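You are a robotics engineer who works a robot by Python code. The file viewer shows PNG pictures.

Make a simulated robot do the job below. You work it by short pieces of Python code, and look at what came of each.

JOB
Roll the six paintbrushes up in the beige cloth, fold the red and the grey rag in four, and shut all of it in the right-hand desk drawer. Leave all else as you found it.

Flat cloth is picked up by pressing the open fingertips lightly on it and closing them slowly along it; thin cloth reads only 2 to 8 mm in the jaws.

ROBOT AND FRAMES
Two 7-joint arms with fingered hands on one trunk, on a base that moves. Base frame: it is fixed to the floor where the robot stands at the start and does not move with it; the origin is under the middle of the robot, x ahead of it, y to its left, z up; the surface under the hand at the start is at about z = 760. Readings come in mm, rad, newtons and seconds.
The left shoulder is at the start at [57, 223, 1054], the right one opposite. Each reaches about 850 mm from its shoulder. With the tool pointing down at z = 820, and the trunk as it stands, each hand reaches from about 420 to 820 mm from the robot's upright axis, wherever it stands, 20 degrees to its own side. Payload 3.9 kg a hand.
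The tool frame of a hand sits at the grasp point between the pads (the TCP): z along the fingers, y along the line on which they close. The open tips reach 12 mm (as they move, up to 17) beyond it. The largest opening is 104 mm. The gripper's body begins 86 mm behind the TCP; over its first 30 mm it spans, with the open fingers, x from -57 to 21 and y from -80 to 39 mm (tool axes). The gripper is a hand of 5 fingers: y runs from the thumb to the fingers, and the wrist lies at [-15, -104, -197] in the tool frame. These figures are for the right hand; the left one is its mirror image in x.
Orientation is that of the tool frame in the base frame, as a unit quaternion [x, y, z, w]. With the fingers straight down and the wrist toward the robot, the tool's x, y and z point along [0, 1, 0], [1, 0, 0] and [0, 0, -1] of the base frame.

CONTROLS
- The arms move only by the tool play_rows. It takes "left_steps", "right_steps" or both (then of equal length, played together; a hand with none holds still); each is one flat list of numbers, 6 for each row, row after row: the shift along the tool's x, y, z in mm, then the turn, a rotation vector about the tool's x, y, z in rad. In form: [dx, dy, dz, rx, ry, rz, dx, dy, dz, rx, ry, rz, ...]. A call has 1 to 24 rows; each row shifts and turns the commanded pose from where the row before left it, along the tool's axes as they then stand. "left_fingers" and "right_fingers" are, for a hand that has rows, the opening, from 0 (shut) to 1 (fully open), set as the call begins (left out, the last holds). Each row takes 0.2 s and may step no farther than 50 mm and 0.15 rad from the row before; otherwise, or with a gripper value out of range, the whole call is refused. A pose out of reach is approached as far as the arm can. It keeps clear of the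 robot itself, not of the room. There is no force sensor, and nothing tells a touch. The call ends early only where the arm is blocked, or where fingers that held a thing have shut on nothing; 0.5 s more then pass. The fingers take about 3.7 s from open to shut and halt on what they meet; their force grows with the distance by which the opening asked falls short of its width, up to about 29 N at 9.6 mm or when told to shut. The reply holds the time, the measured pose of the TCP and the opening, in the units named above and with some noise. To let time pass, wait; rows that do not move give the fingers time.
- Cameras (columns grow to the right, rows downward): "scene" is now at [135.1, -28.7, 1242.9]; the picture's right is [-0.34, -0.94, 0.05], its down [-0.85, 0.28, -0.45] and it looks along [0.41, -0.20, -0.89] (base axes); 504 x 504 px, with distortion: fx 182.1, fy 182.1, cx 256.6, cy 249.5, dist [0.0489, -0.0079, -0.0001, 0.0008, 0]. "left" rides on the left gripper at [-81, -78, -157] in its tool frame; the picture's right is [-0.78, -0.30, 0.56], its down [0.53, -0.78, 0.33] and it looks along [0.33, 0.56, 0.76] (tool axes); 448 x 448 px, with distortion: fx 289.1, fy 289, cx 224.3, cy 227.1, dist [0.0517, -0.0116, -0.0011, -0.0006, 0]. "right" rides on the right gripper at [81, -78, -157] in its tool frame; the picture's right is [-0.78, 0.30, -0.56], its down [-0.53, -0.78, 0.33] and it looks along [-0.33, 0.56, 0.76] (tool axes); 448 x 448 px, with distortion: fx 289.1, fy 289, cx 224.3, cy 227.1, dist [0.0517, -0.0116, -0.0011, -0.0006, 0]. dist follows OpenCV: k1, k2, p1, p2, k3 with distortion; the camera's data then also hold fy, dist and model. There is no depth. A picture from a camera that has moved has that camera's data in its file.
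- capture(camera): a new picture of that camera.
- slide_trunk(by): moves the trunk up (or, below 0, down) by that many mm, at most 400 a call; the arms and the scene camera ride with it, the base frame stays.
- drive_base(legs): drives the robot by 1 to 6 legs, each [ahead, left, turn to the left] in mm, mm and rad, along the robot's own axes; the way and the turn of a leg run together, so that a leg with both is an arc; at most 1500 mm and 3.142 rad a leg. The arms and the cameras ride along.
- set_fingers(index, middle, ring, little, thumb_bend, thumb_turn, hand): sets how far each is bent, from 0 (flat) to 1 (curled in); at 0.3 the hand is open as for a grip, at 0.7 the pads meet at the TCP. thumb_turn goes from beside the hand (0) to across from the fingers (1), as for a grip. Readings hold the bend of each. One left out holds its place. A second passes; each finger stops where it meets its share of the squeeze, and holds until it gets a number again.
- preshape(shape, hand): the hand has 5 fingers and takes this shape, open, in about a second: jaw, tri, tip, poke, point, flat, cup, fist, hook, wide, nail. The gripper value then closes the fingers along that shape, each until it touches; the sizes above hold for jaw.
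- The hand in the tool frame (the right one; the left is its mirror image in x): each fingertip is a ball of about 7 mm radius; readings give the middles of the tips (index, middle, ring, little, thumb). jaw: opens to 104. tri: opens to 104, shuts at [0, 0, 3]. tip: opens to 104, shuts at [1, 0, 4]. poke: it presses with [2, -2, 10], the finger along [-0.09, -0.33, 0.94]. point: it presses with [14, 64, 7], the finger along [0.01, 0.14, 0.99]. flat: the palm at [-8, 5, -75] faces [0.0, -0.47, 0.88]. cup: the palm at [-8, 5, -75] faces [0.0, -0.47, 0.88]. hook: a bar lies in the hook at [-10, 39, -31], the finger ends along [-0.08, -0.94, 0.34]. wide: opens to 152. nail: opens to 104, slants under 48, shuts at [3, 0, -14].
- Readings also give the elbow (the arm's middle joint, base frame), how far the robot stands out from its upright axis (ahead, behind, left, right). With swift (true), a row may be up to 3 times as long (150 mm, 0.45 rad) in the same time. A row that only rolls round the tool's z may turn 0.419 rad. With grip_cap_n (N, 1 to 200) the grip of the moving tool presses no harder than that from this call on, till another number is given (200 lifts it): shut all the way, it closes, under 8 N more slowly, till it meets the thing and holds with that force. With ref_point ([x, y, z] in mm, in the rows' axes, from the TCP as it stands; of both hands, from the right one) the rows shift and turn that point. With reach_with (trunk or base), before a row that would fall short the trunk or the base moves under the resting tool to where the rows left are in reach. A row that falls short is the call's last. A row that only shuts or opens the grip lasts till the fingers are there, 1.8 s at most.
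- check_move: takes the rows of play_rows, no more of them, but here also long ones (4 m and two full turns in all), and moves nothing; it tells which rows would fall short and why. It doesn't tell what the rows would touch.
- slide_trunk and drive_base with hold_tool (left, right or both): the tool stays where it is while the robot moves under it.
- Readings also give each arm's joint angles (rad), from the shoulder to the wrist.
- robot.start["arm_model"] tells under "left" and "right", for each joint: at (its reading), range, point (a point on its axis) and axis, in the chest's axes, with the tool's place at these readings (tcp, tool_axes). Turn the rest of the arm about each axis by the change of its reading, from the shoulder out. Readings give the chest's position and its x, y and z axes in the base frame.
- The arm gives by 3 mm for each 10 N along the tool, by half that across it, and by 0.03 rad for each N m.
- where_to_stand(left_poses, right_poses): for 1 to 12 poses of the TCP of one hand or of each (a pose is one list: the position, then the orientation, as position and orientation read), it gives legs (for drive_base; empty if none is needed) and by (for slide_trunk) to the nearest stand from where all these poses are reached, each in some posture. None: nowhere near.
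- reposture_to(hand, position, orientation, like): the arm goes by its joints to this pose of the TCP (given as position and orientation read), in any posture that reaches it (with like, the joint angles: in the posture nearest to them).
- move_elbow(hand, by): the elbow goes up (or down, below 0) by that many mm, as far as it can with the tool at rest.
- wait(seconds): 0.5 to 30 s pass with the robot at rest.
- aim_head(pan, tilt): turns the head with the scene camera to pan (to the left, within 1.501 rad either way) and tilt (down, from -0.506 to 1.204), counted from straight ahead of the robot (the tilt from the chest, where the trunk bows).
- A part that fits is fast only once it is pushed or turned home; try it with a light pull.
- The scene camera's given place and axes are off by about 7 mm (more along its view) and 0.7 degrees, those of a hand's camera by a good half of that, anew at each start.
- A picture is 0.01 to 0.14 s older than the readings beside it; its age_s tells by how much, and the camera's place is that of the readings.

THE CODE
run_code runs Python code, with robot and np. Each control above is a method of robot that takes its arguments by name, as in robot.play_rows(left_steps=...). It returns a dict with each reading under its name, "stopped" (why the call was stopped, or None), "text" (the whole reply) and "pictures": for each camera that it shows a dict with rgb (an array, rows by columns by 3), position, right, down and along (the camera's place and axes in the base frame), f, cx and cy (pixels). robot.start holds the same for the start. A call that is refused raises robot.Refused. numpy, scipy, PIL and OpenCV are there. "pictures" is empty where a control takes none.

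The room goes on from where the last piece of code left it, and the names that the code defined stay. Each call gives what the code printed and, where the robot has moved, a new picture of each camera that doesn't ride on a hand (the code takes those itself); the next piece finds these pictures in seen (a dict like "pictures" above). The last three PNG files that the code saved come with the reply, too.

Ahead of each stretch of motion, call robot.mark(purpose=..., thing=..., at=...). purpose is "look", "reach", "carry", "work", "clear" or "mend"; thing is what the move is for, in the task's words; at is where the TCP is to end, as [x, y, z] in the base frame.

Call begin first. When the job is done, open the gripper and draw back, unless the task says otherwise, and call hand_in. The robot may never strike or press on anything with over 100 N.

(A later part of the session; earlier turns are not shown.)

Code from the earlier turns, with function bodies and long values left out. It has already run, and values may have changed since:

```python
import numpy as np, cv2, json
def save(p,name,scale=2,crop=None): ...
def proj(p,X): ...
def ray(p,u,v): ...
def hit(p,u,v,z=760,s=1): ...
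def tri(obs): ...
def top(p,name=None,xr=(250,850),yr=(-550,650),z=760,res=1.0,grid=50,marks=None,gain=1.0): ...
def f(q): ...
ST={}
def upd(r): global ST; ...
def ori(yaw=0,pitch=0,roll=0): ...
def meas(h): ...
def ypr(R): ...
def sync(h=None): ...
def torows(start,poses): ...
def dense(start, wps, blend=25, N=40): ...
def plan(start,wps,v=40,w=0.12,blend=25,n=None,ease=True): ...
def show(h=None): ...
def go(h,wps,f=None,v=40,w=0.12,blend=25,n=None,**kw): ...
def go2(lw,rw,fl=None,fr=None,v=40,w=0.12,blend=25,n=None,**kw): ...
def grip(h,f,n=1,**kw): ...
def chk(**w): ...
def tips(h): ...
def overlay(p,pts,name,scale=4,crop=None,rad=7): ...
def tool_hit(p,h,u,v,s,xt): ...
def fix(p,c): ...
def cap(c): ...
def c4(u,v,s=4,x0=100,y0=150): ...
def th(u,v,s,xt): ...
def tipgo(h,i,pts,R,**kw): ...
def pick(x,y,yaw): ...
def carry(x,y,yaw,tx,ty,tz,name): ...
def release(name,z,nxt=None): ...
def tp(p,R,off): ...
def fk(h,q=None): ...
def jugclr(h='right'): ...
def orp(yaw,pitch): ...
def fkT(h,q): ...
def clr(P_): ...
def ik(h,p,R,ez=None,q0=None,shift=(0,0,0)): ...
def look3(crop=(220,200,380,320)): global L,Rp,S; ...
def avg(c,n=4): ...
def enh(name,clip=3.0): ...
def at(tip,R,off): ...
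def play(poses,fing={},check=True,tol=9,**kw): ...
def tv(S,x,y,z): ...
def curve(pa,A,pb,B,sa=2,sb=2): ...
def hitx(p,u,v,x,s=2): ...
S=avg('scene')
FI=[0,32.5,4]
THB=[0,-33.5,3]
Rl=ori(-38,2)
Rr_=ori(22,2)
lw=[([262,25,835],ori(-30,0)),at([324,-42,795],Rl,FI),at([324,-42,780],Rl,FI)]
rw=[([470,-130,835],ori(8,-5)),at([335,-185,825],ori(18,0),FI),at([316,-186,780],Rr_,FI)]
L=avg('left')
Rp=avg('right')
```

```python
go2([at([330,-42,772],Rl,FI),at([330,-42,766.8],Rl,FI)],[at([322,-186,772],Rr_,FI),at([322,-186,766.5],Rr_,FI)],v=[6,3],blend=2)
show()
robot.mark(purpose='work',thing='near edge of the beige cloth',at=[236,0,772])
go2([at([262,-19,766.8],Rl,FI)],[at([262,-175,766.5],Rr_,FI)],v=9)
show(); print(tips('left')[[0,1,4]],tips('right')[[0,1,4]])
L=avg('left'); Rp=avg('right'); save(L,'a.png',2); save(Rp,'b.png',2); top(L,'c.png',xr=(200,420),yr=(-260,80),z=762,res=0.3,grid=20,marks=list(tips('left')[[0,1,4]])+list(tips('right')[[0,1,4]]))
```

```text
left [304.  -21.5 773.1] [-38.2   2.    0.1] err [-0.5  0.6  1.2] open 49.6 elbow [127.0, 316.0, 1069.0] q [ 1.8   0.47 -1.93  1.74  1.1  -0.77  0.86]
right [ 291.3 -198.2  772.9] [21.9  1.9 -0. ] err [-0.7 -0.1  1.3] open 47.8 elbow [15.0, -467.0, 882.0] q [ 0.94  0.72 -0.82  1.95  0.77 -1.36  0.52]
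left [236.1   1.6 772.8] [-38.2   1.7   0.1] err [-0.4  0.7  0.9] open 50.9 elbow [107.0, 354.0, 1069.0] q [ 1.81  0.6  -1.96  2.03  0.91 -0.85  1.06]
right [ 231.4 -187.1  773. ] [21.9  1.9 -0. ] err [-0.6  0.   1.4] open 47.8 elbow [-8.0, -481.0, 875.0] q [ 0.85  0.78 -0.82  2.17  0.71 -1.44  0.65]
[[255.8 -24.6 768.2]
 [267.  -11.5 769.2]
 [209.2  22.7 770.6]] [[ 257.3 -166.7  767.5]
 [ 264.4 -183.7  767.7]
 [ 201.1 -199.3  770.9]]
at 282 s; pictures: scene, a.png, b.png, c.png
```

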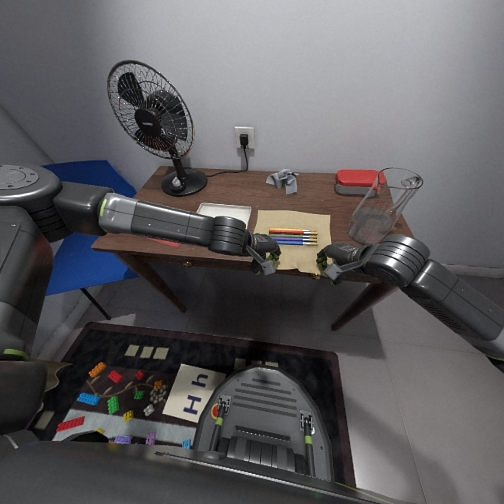

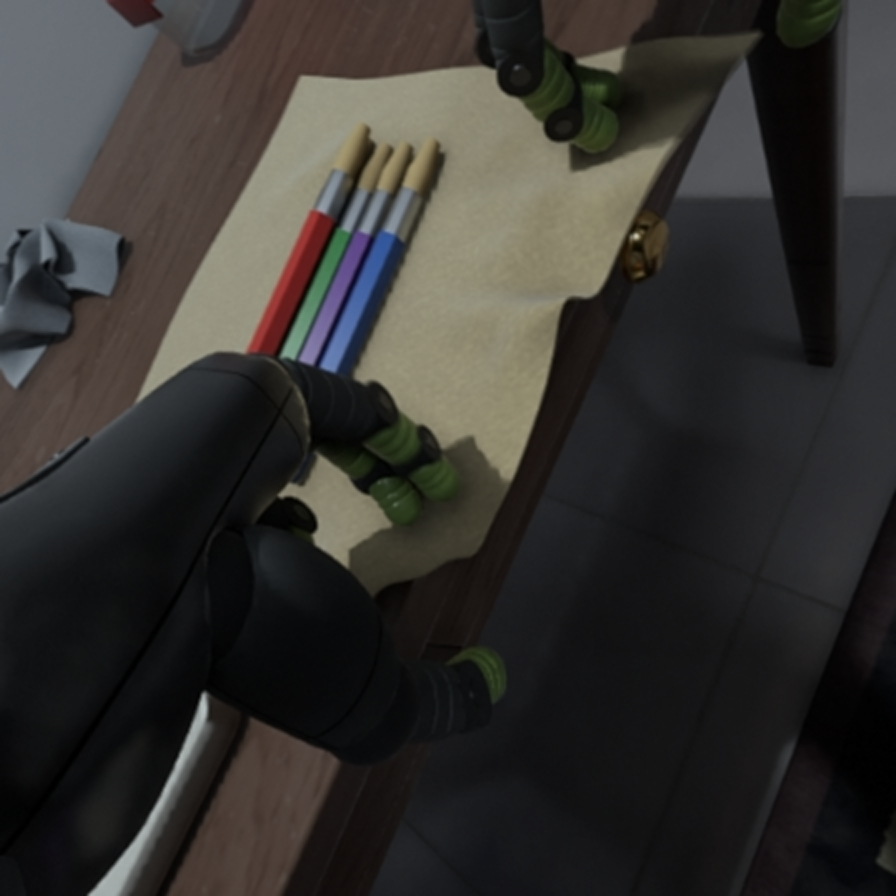

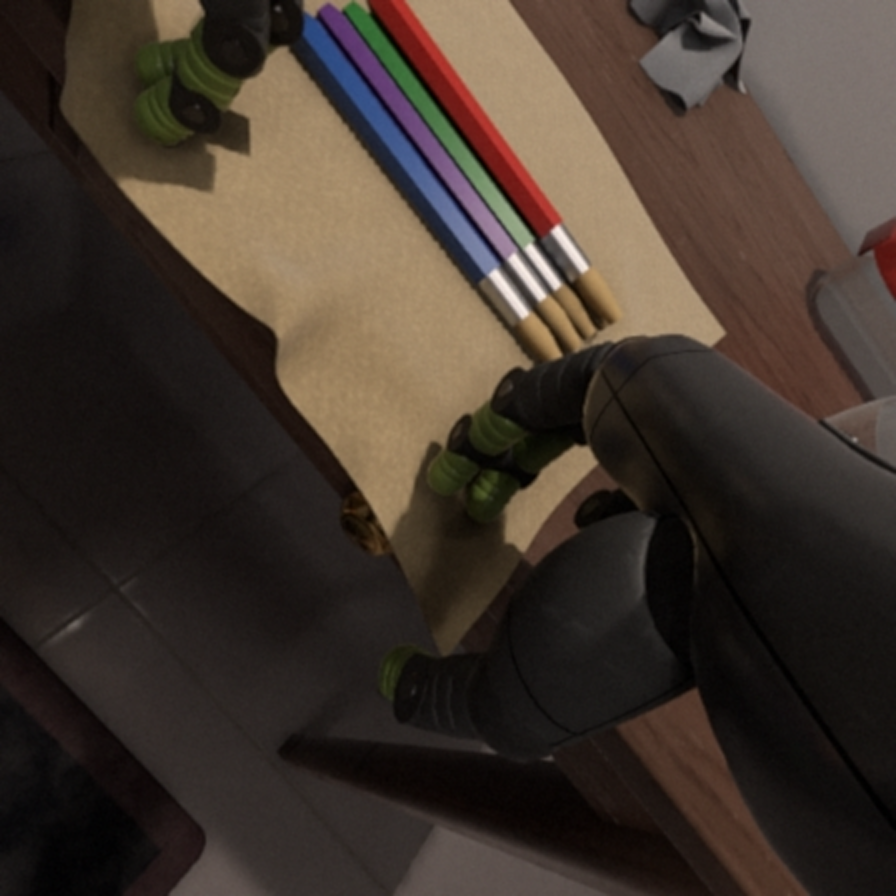

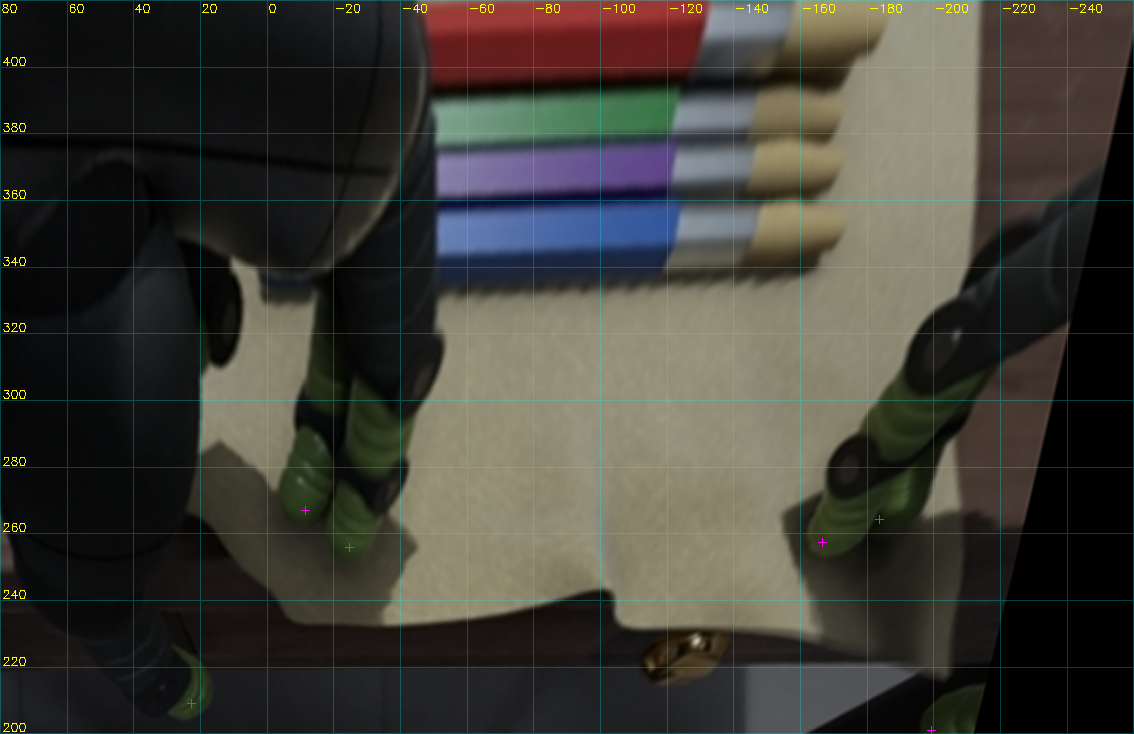

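```python
Rl2=ori(-20,-50); Rr2=ori(15,-50)
robot.mark(purpose='reach',thing='near edge of the beige cloth',at=[250,-25,775])
lw=[at([261,-19,773],ori(-37,-2),FI),at([256,-26,775],ori(-28,-27),FI),at([216,-14,733],Rl2,THB),at([239,-22,735],Rl2,THB),at([239,-22,752],Rl2,THB)]
rw=[at([261,-175,773],ori(22,-2),FI),at([255,-172,775],ori(18,-27),FI),at([212,-184,731],Rr2,THB),at([239,-177,733],Rr2,THB),at([239,-177,752],Rr2,THB)]
go2(lw,rw,v=[5,12,12,10,6],w=0.11,blend=6)
show(); print(tips('left')[[0,1,4]],tips('right')[[0,1,4]])
L=avg('left'); Rp=avg('right'); save(L,'a.png',2); save(Rp,'b.png',2); S=avg('scene'); save(S,'c.png',8,(235,210,365,300))
```

```text
left [255.4 -28.3 779.9] [-20.2 -50.3   0.3] err [-1.7  0.3  0.3] open 50.9 elbow [62.0, 353.0, 901.0] q [ 1.17  0.6  -1.83  2.1  -0.73 -1.29  1.78]
right [ 257.3 -172.1  780.5] [ 15.5 -50.1  -0.2] err [-0.3 -0.1  0.9] open 49.8 elbow [-164.0, -456.0, 790.0] q [ 0.13  0.67 -0.59  2.2  -0.7  -0.59  1.19]
[[274.  -45.  802.1]
 [279.8 -27.9 803.3]
 [237.3 -21.6 751.6]] [[ 277.8 -156.8  802.1]
 [ 283.7 -174.   802.8]
 [ 239.5 -177.   753.4]]
at 286 s; pictures: scene, a.png, b.png, c.png
```

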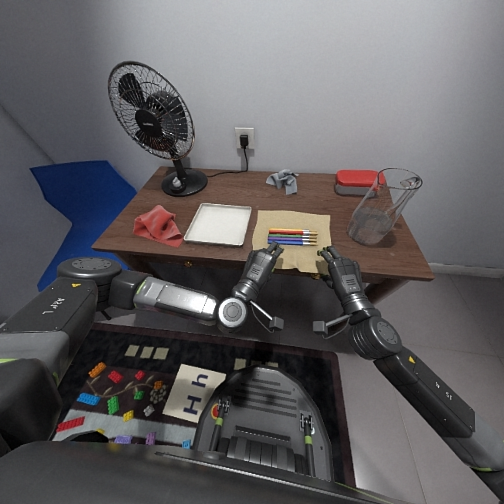

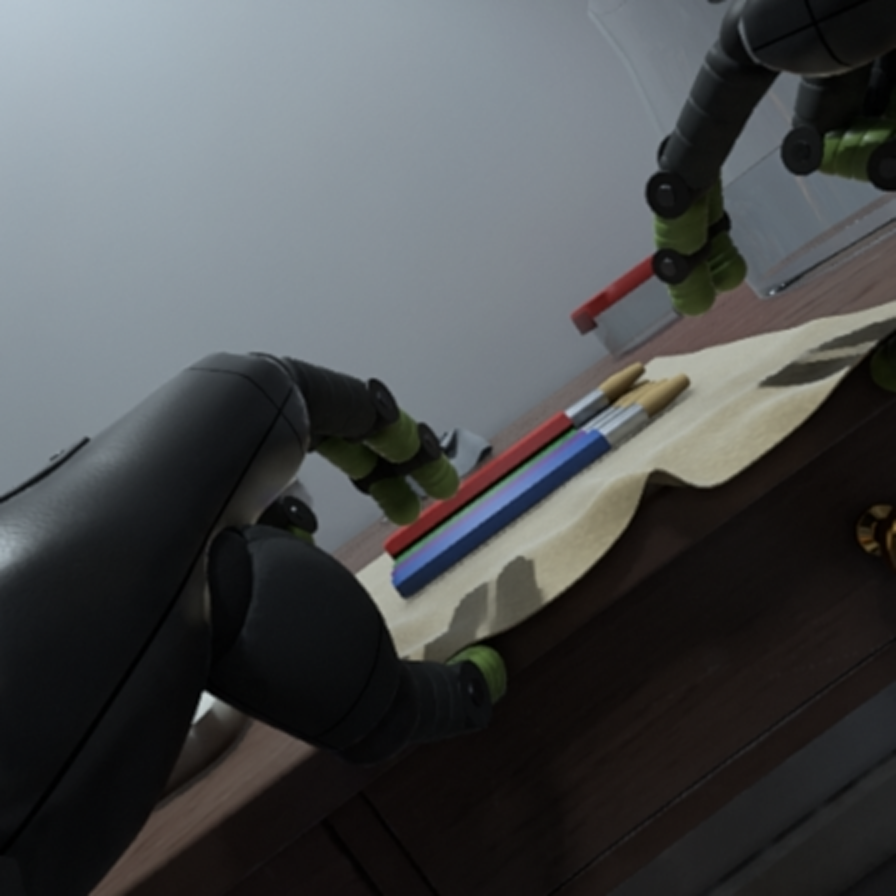

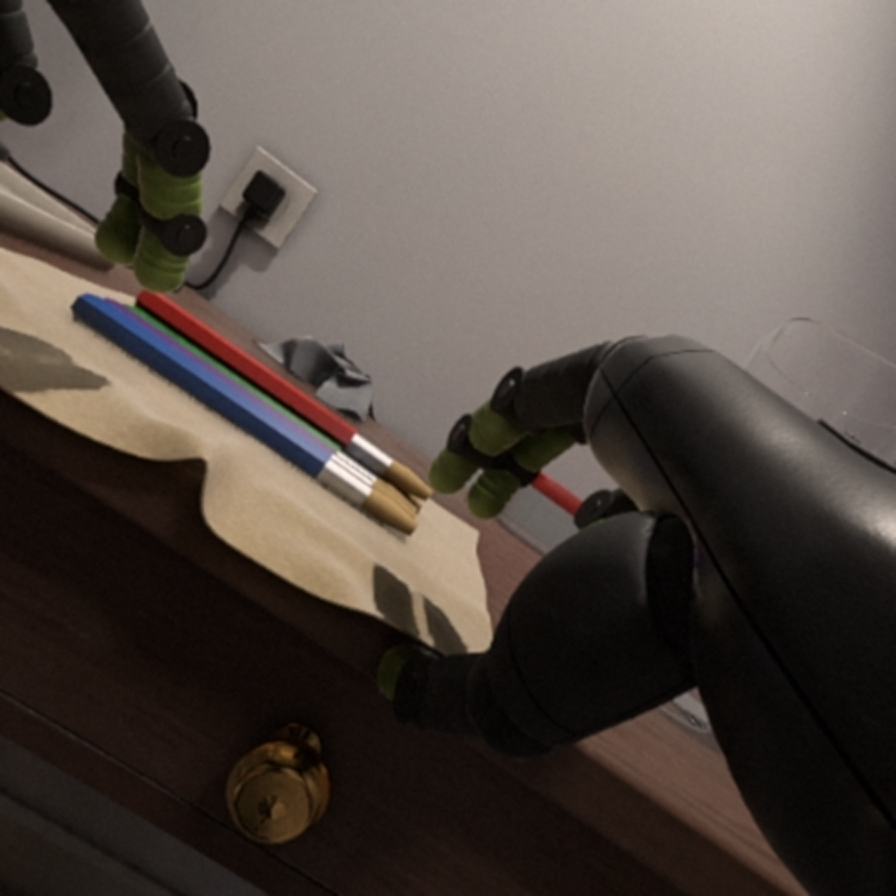

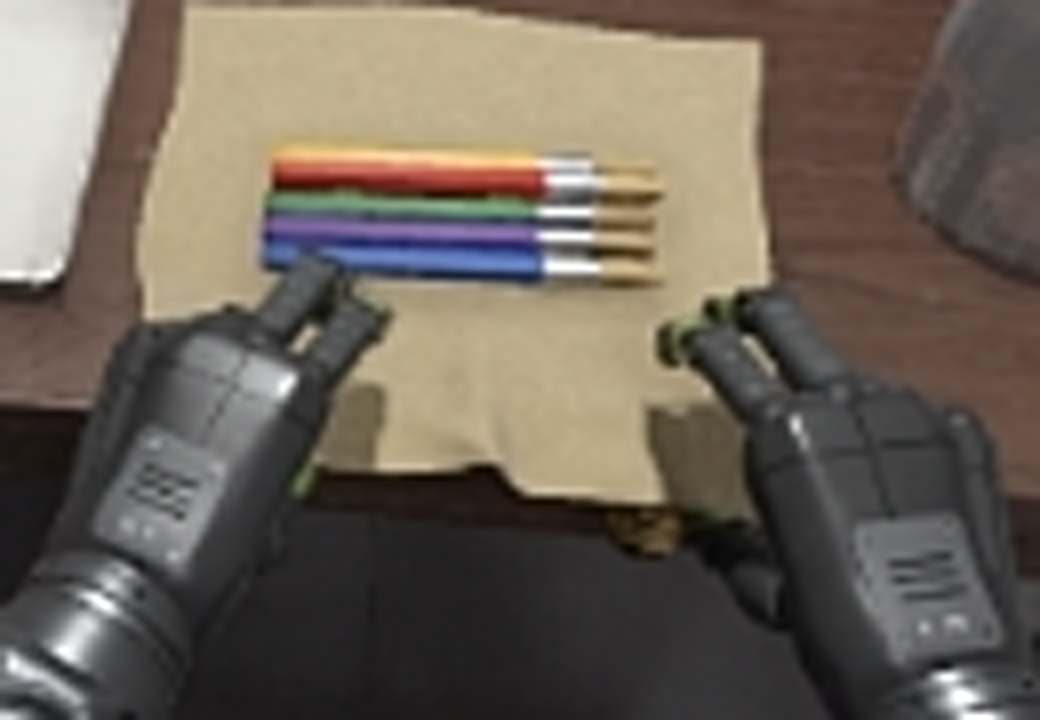

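```python
TC=[0,-7,3]
go2([at([241,-22,760],Rl2,TC)],[at([239,-177,760],Rr2,TC)],fl=0,fr=0,n=10,grip_cap_n=15)
grip(['left','right'],0,n=1)
robot.mark(purpose='work',thing='flap of the beige cloth over the brushes',at=[415,-22,790])
go2([([262,-22,805],ori(-24,-38))],[([262,-176,805],ori(16,-38))],v=9,w=0.1)
show(); look3((220,195,380,310))
```

```text
left [261.4 -21.4 804.8] [-24.3 -38.    0.1] err [-0.6  0.6 -0.2] open 0.0 elbow [76.0, 373.0, 953.0] q [ 1.36  0.67 -1.79  2.21 -0.3  -1.16  1.65]
right [ 261.3 -176.6  804.7] [ 16.  -38.1   0.1] err [-0.7 -0.6 -0.3] open 0.0 elbow [-102.0, -490.0, 829.0] q [ 0.4   0.81 -0.71  2.31 -0.19 -0.88  0.99]
at 293 s; pictures: scene, a.png, b.png, c.png
```

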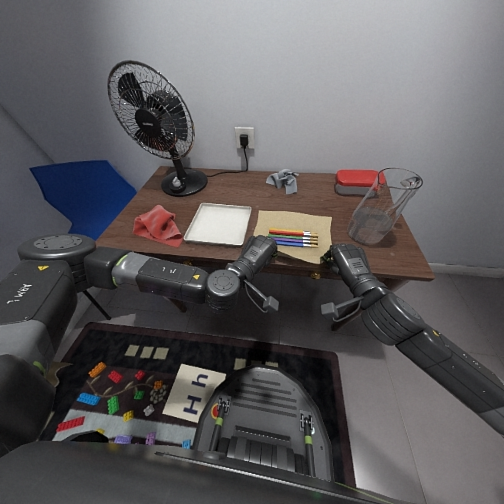

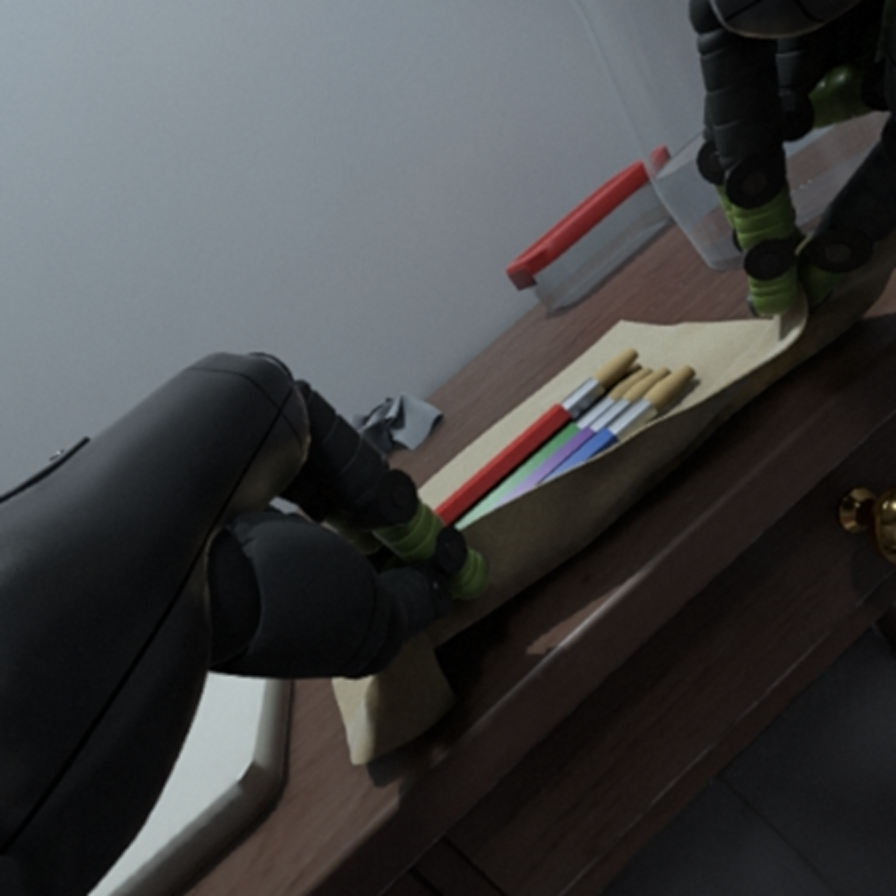

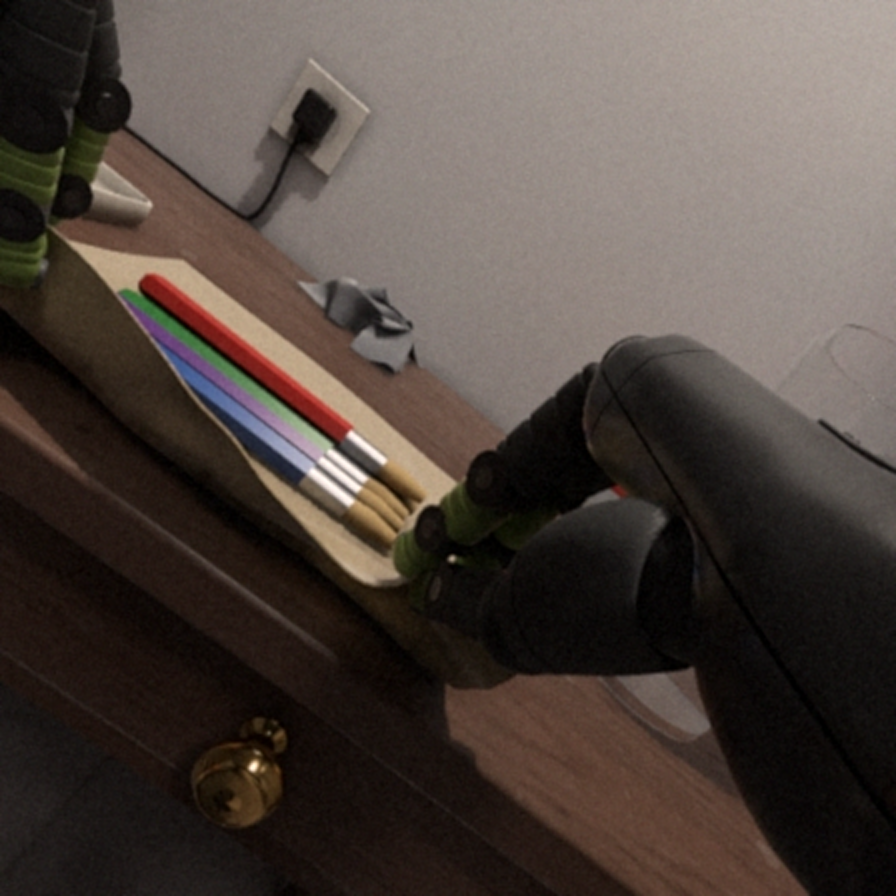

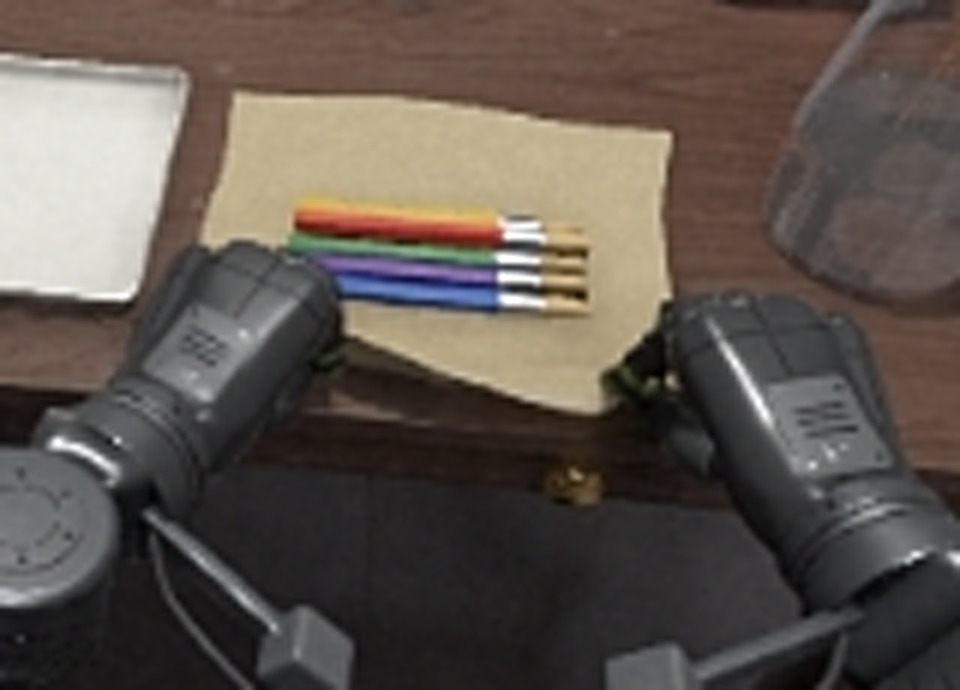

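```python
lw=[([288,-21,838],ori(-32,-18)),([335,-20,850],ori(-42,0)),([382,-18,832],orp(-45,18)),([402,-16,806],orp(-45,32))]
rw=[([288,-175,838],ori(12,-18)),([335,-174,850],ori(5,0)),([384,-172,832],orp(0,14)),([405,-170,806],orp(0,22))]
q=None
for p,R in rw:
    for ez in (880,980):
        q2,e,P_=ik('right',np.array(p),R,ez,q); print(p,ez,np.round(q2,2),round(e,1),np.round(P_[3]),clr(P_))
    q=q2
chk(left=lw,right=rw)
go2(lw[:2],rw[:2],v=12,w=0.1,blend=25)
show(); print(jugclr()); look3((220,195,380,310))
```

```text
[288, -175, 838] 880 [ 0.91  0.76 -0.83  2.24  0.4  -1.37  0.88] 0.0 [  10. -475.  880.] 157
[288, -175, 838] 980 [ 1.37  0.92 -1.37  2.24  0.45 -1.22  1.23] 0.0 [  34. -509.  980.] 157
[335, -174, 850] 880 [ 1.07  0.46 -0.68  1.88  0.57 -1.72  0.69] 0.0 [  75. -396.  880.] 95
[335, -174, 850] 980 [ 1.43  0.69 -1.19  1.88  0.84 -1.46  1.  ] 0.0 [  86. -455.  980.] 95
[384, -172, 832] 880 [ 1.12  0.16 -0.45  1.42  0.38 -1.86  0.43] 0.0 [ 107. -305.  881.] 46
[384, -172, 832] 980 [ 1.46  0.48 -1.14  1.42  0.98 -1.55  0.82] 0.0 [ 122. -396.  980.] 46
[405, -170, 806] 880 [ 1.15 -0.1  -0.11  1.12  0.   -1.85  0.14] 0.1 [ 115. -228.  891.] 33
[405, -170, 806] 980 [ 1.47  0.35 -1.14  1.12  1.03 -1.55  0.66] 0.0 [ 137. -357.  980.] 33
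left hand would fall short: row 4 (row 4: the arm is stretched; short by 3.0 mm and 0.017 rad; the last pose is in reach with the trunk moved by -150.0 mm; with reach_with the robot looks for a place from which the rows are in reach)
left fingertips at the last pose, as now bent (base frame): [[393.0, -18.0, 811.0], [408.0, -9.0, 798.0], [449.0, 5.0, 855.0], [457.0, 15.0, 854.0], [401.0, -14.0, 805.0]]
right fingertips at the last pose, as now bent (base frame): [[402.0, -160.0, 804.0], [403.0, -181.0, 801.0], [424.0, -195.0, 869.0], [425.0, -207.0, 875.0], [397.0, -170.0, 805.0]]
left [334.6 -20.  849.9] [-42.1   0.   -0.1] err [-0.4  0.  -0.1] open 0.0 elbow [120.0, 318.0, 1117.0] q [ 1.96  0.48 -1.92  1.66  1.41 -0.74  0.58]
right [ 333.5 -174.3  850.3] [ 5.2 -0.   0.2] err [-1.5 -0.3  0.3] open 0.0 elbow [71.0, -410.0, 894.0] q [ 1.1   0.51 -0.76  1.87  0.61 -1.67  0.74]
(62, array([ 336., -173.,  842.]))
at 300 s; pictures: scene, a.png, b.png, c.png
```

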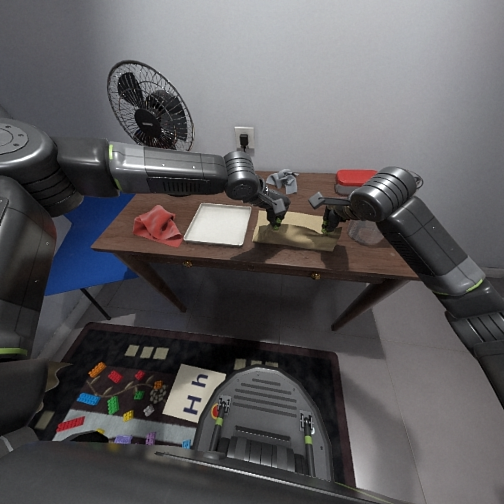

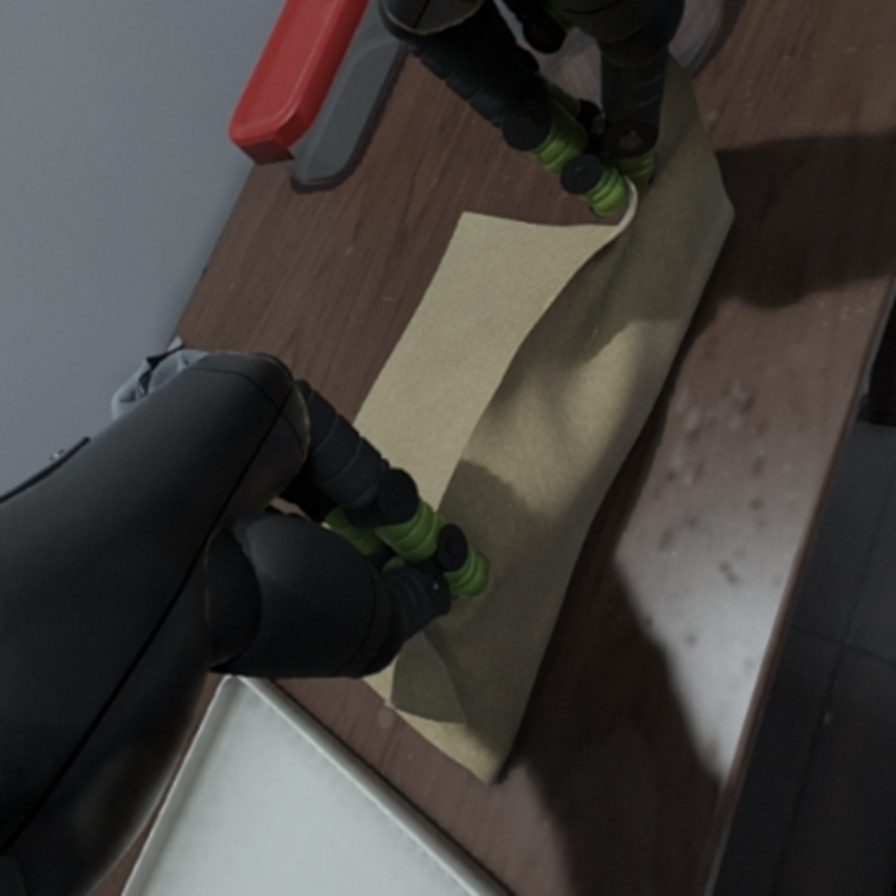

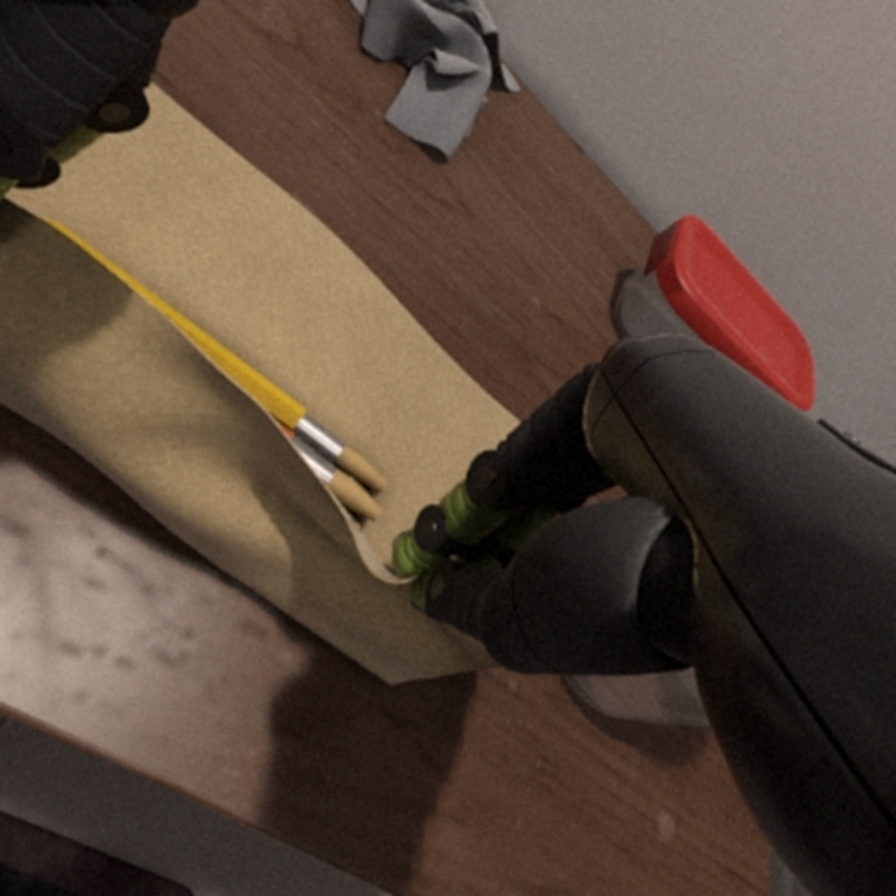

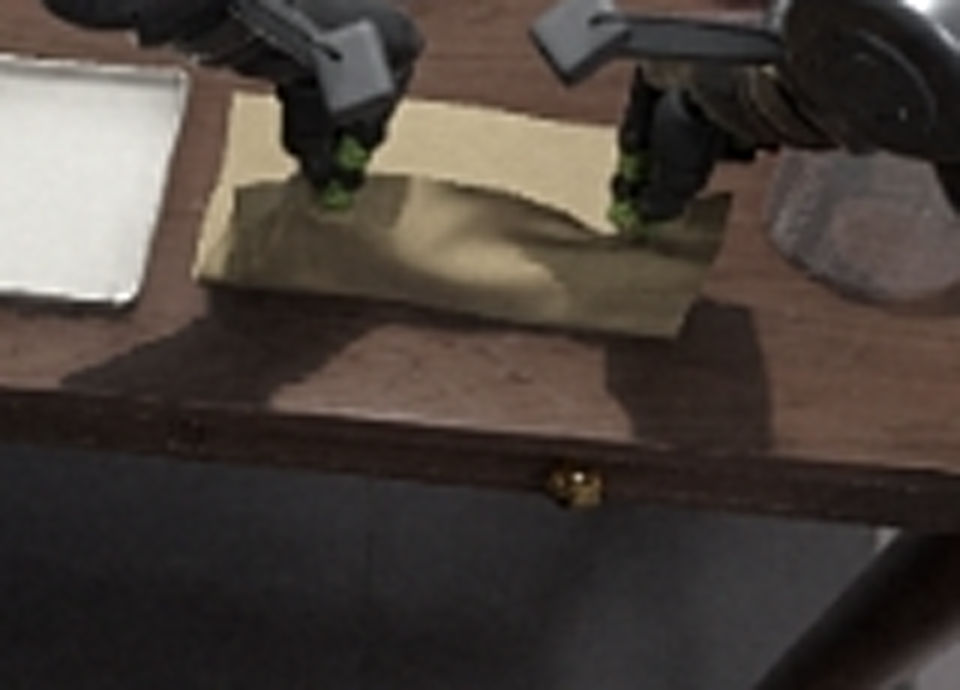

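```python
r=upd(robot.drive_base(legs=[[95,0,0]],hold_tool='both')); print(ST['robot x, y, heading']); show(); sync()
lw=[([382,-19,834],orp(-45,18)),([408,-17,806],orp(-45,30))]
rw=[([384,-173,834],orp(0,12)),([412,-171,806],orp(0,20))]
go2(lw,rw,v=10,w=0.1,blend=25)
show(); print(jugclr()); look3((220,205,380,320))
```

```text
[-131.4, -40.2, -0.002]
left [337.1 -19.8 850.2] [-42.1   0.    0. ] err [2.1 0.2 0.2] open 0.0 elbow [201.0, 346.0, 1126.0] q [ 2.01  0.57 -1.93  2.04  1.16 -0.83  0.95]
right [ 336.8 -174.8  849.8] [4.9 0.  0. ] err [ 1.8 -0.8 -0.2] open 0.0 elbow [139.0, -433.0, 875.0] q [ 0.99  0.59 -0.74  2.23  0.61 -1.85  0.91]
left [407.4 -17.4 806.3] [-49.2  20.6 -22.2] err [-0.6 -0.4  0.3] open 0.0 elbow [238.0, 279.0, 1059.0] q [ 1.76  0.35 -1.79  1.22  2.02 -1.09  0.07]
right [ 411.5 -171.   806.5] [ 0.2 19.7 -0.1] err [-0.5  0.   0.5] open 0.0 elbow [188.0, -393.0, 911.0] q [ 1.19  0.46 -0.87  1.63  0.83 -1.79  0.81]
(5, array([ 330., -251.,  983.]))
at 306 s; pictures: scene, a.png, b.png, c.png
```

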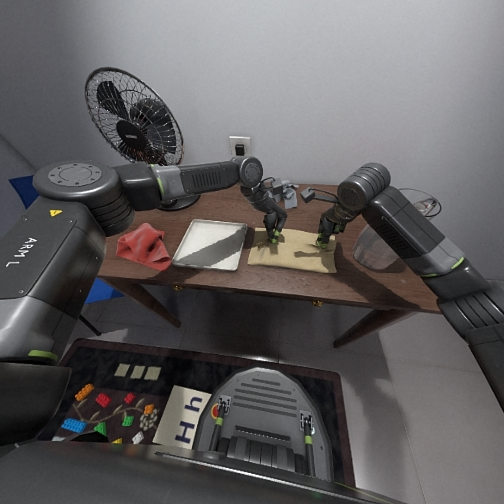

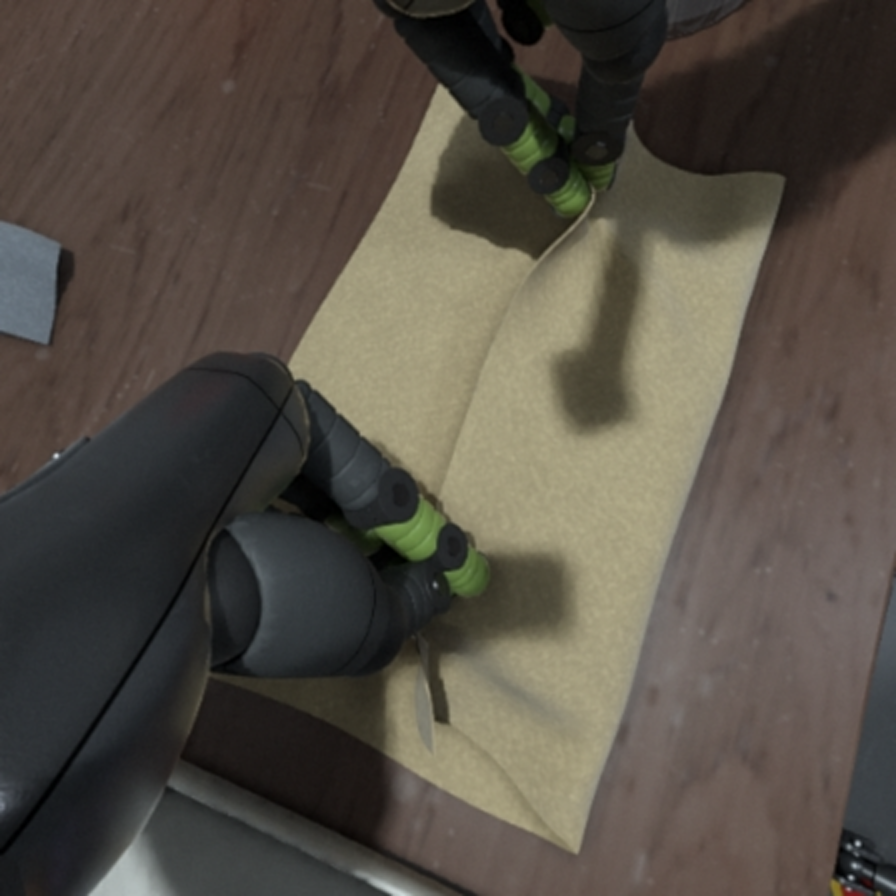

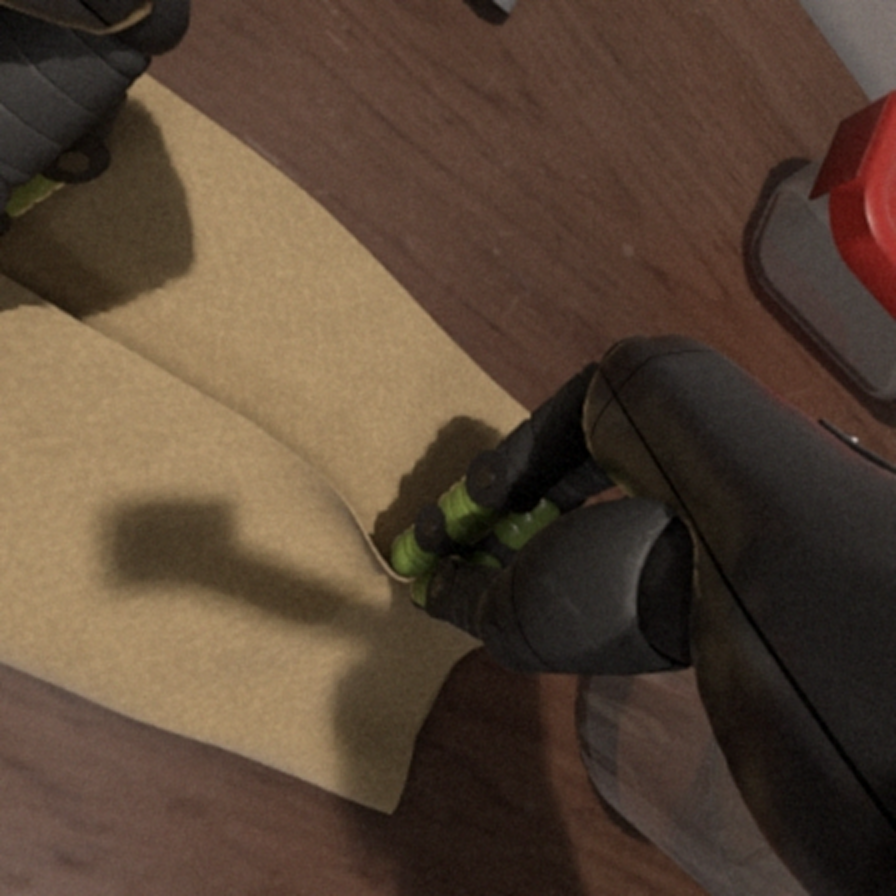

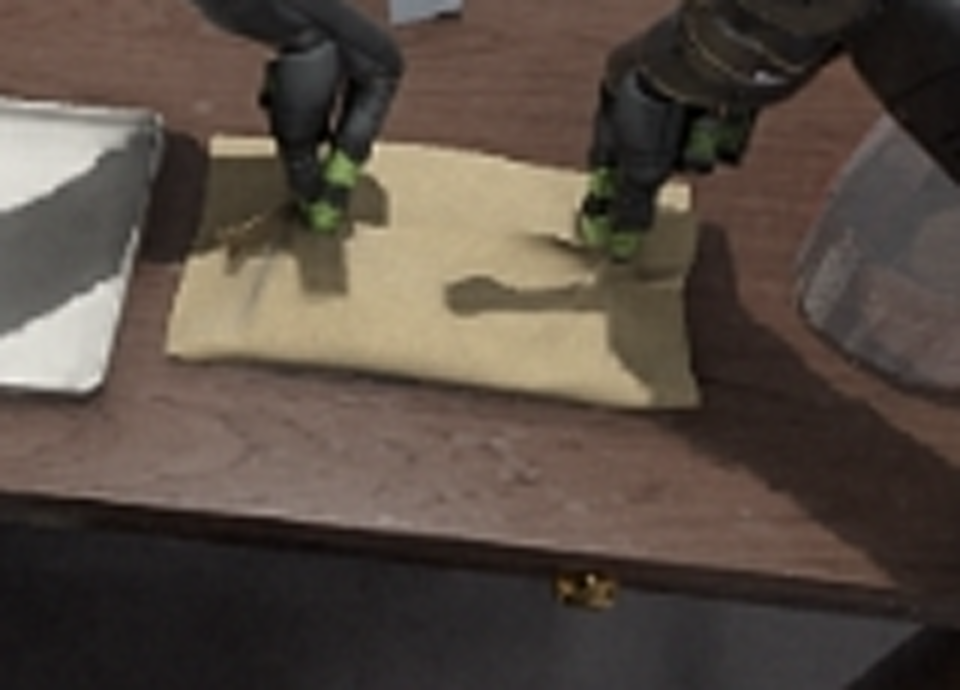

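```python
top(L,'a.png',xr=(290,530),yr=(-250,90),z=770,res=0.33,grid=20); enh('a.png',2)
go2([([424,-16,796],orp(-45,32)),([432,-16,783],orp(-45,32))],[([426,-168,796],orp(0,12)),([434,-167,783],orp(0,8))],v=6,w=0.06,blend=8)
show(); print(jugclr())
L=avg('left'); Rp=avg('right'); save(Rp,'b.png',2); top(L,'c.png',xr=(290,530),yr=(-250,90),z=770,res=0.33,grid=20); enh('c.png',2)
```

```text
left [431.1 -16.6 782.9] [-49.9  21.7 -24. ] err [-0.9 -0.6 -0.1] open 0.0 elbow [244.0, 252.0, 1036.0] q [ 1.69  0.27 -1.76  1.    2.05 -1.15 -0.06]
right [ 433.3 -167.   783. ] [0.2 7.9 0. ] err [-0.7  0.   0. ] open 0.0 elbow [171.0, -403.0, 892.0] q [ 1.11  0.49 -0.91  1.71  0.64 -1.61  0.85]
(21, array([ 309., -252.,  953.]))
at 308 s; pictures: scene, a.png, b.png, c.png
```

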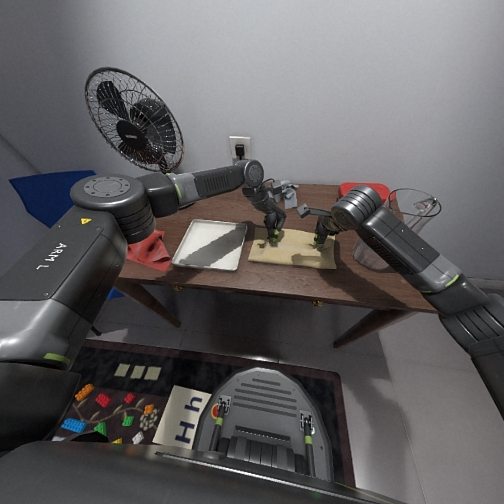

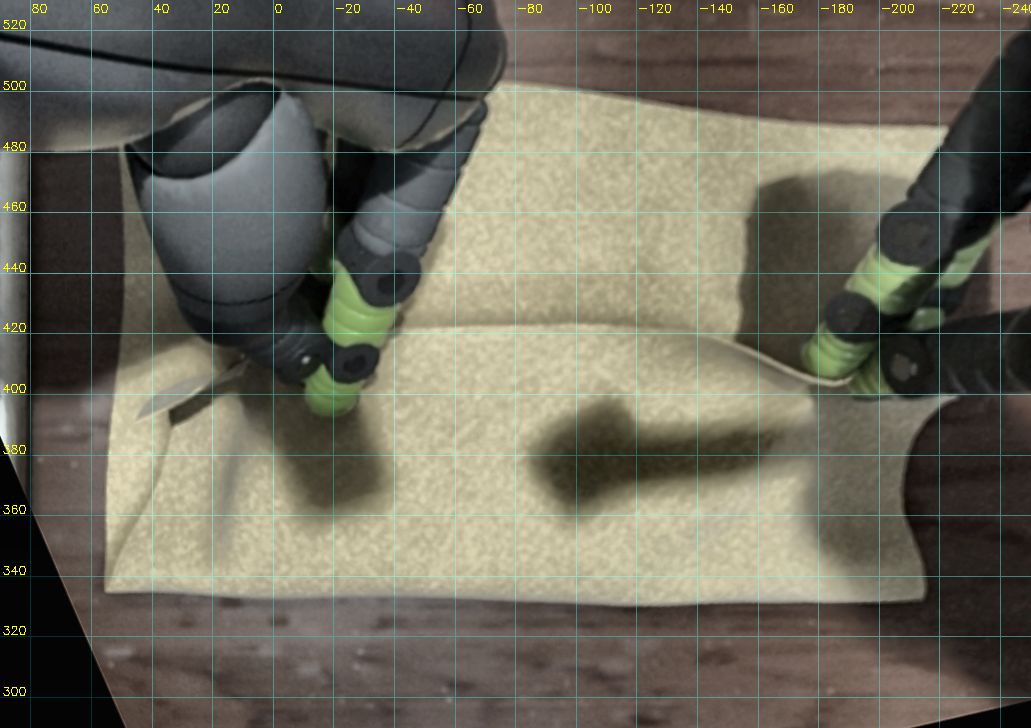

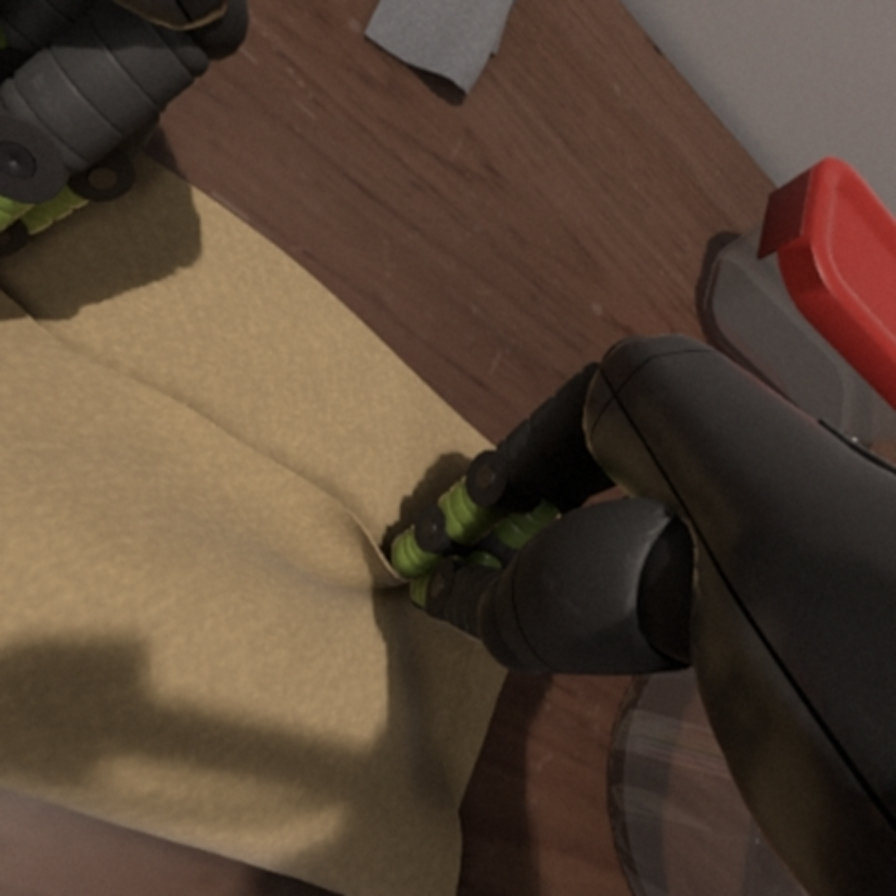

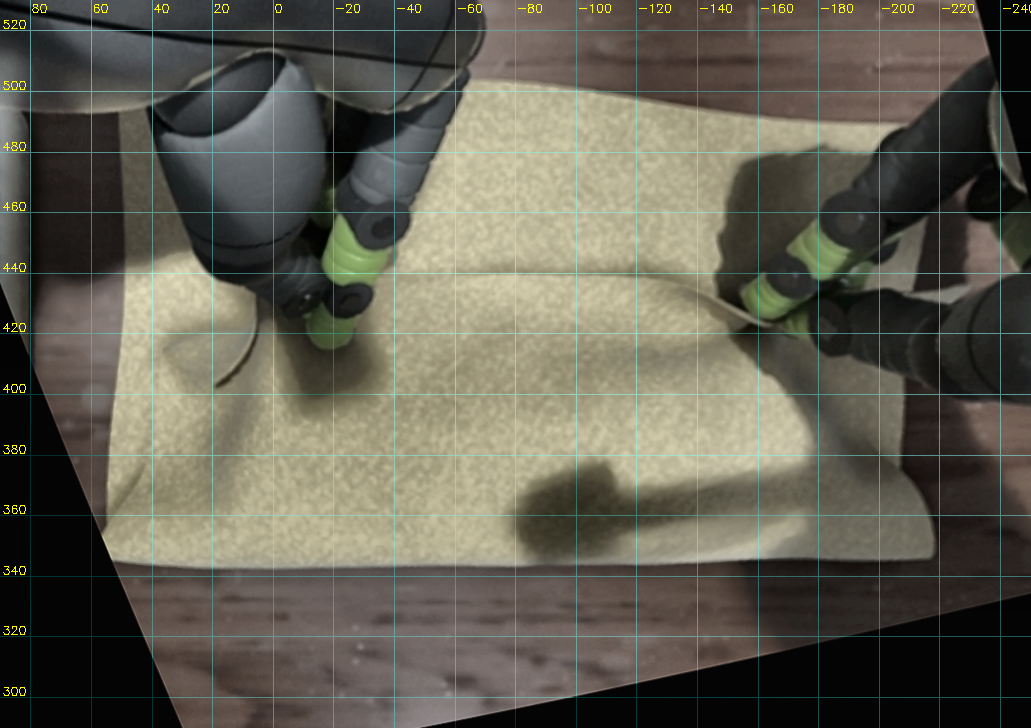

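```python
show()
look3()
```

```text
left [431.1 -16.6 782.9] [-49.9  21.7 -24. ] err [-0.9 -0.6 -0.1] open 0.0 elbow [244.0, 252.0, 1036.0] q [ 1.69  0.27 -1.76  1.    2.05 -1.15 -0.06]
right [ 433.3 -167.   783. ] [0.2 7.9 0. ] err [-0.7  0.   0. ] open 0.0 elbow [171.0, -403.0, 892.0] q [ 1.11  0.49 -0.91  1.71  0.64 -1.61  0.85]
at 308 s; pictures: a.png, b.png, c.png
```

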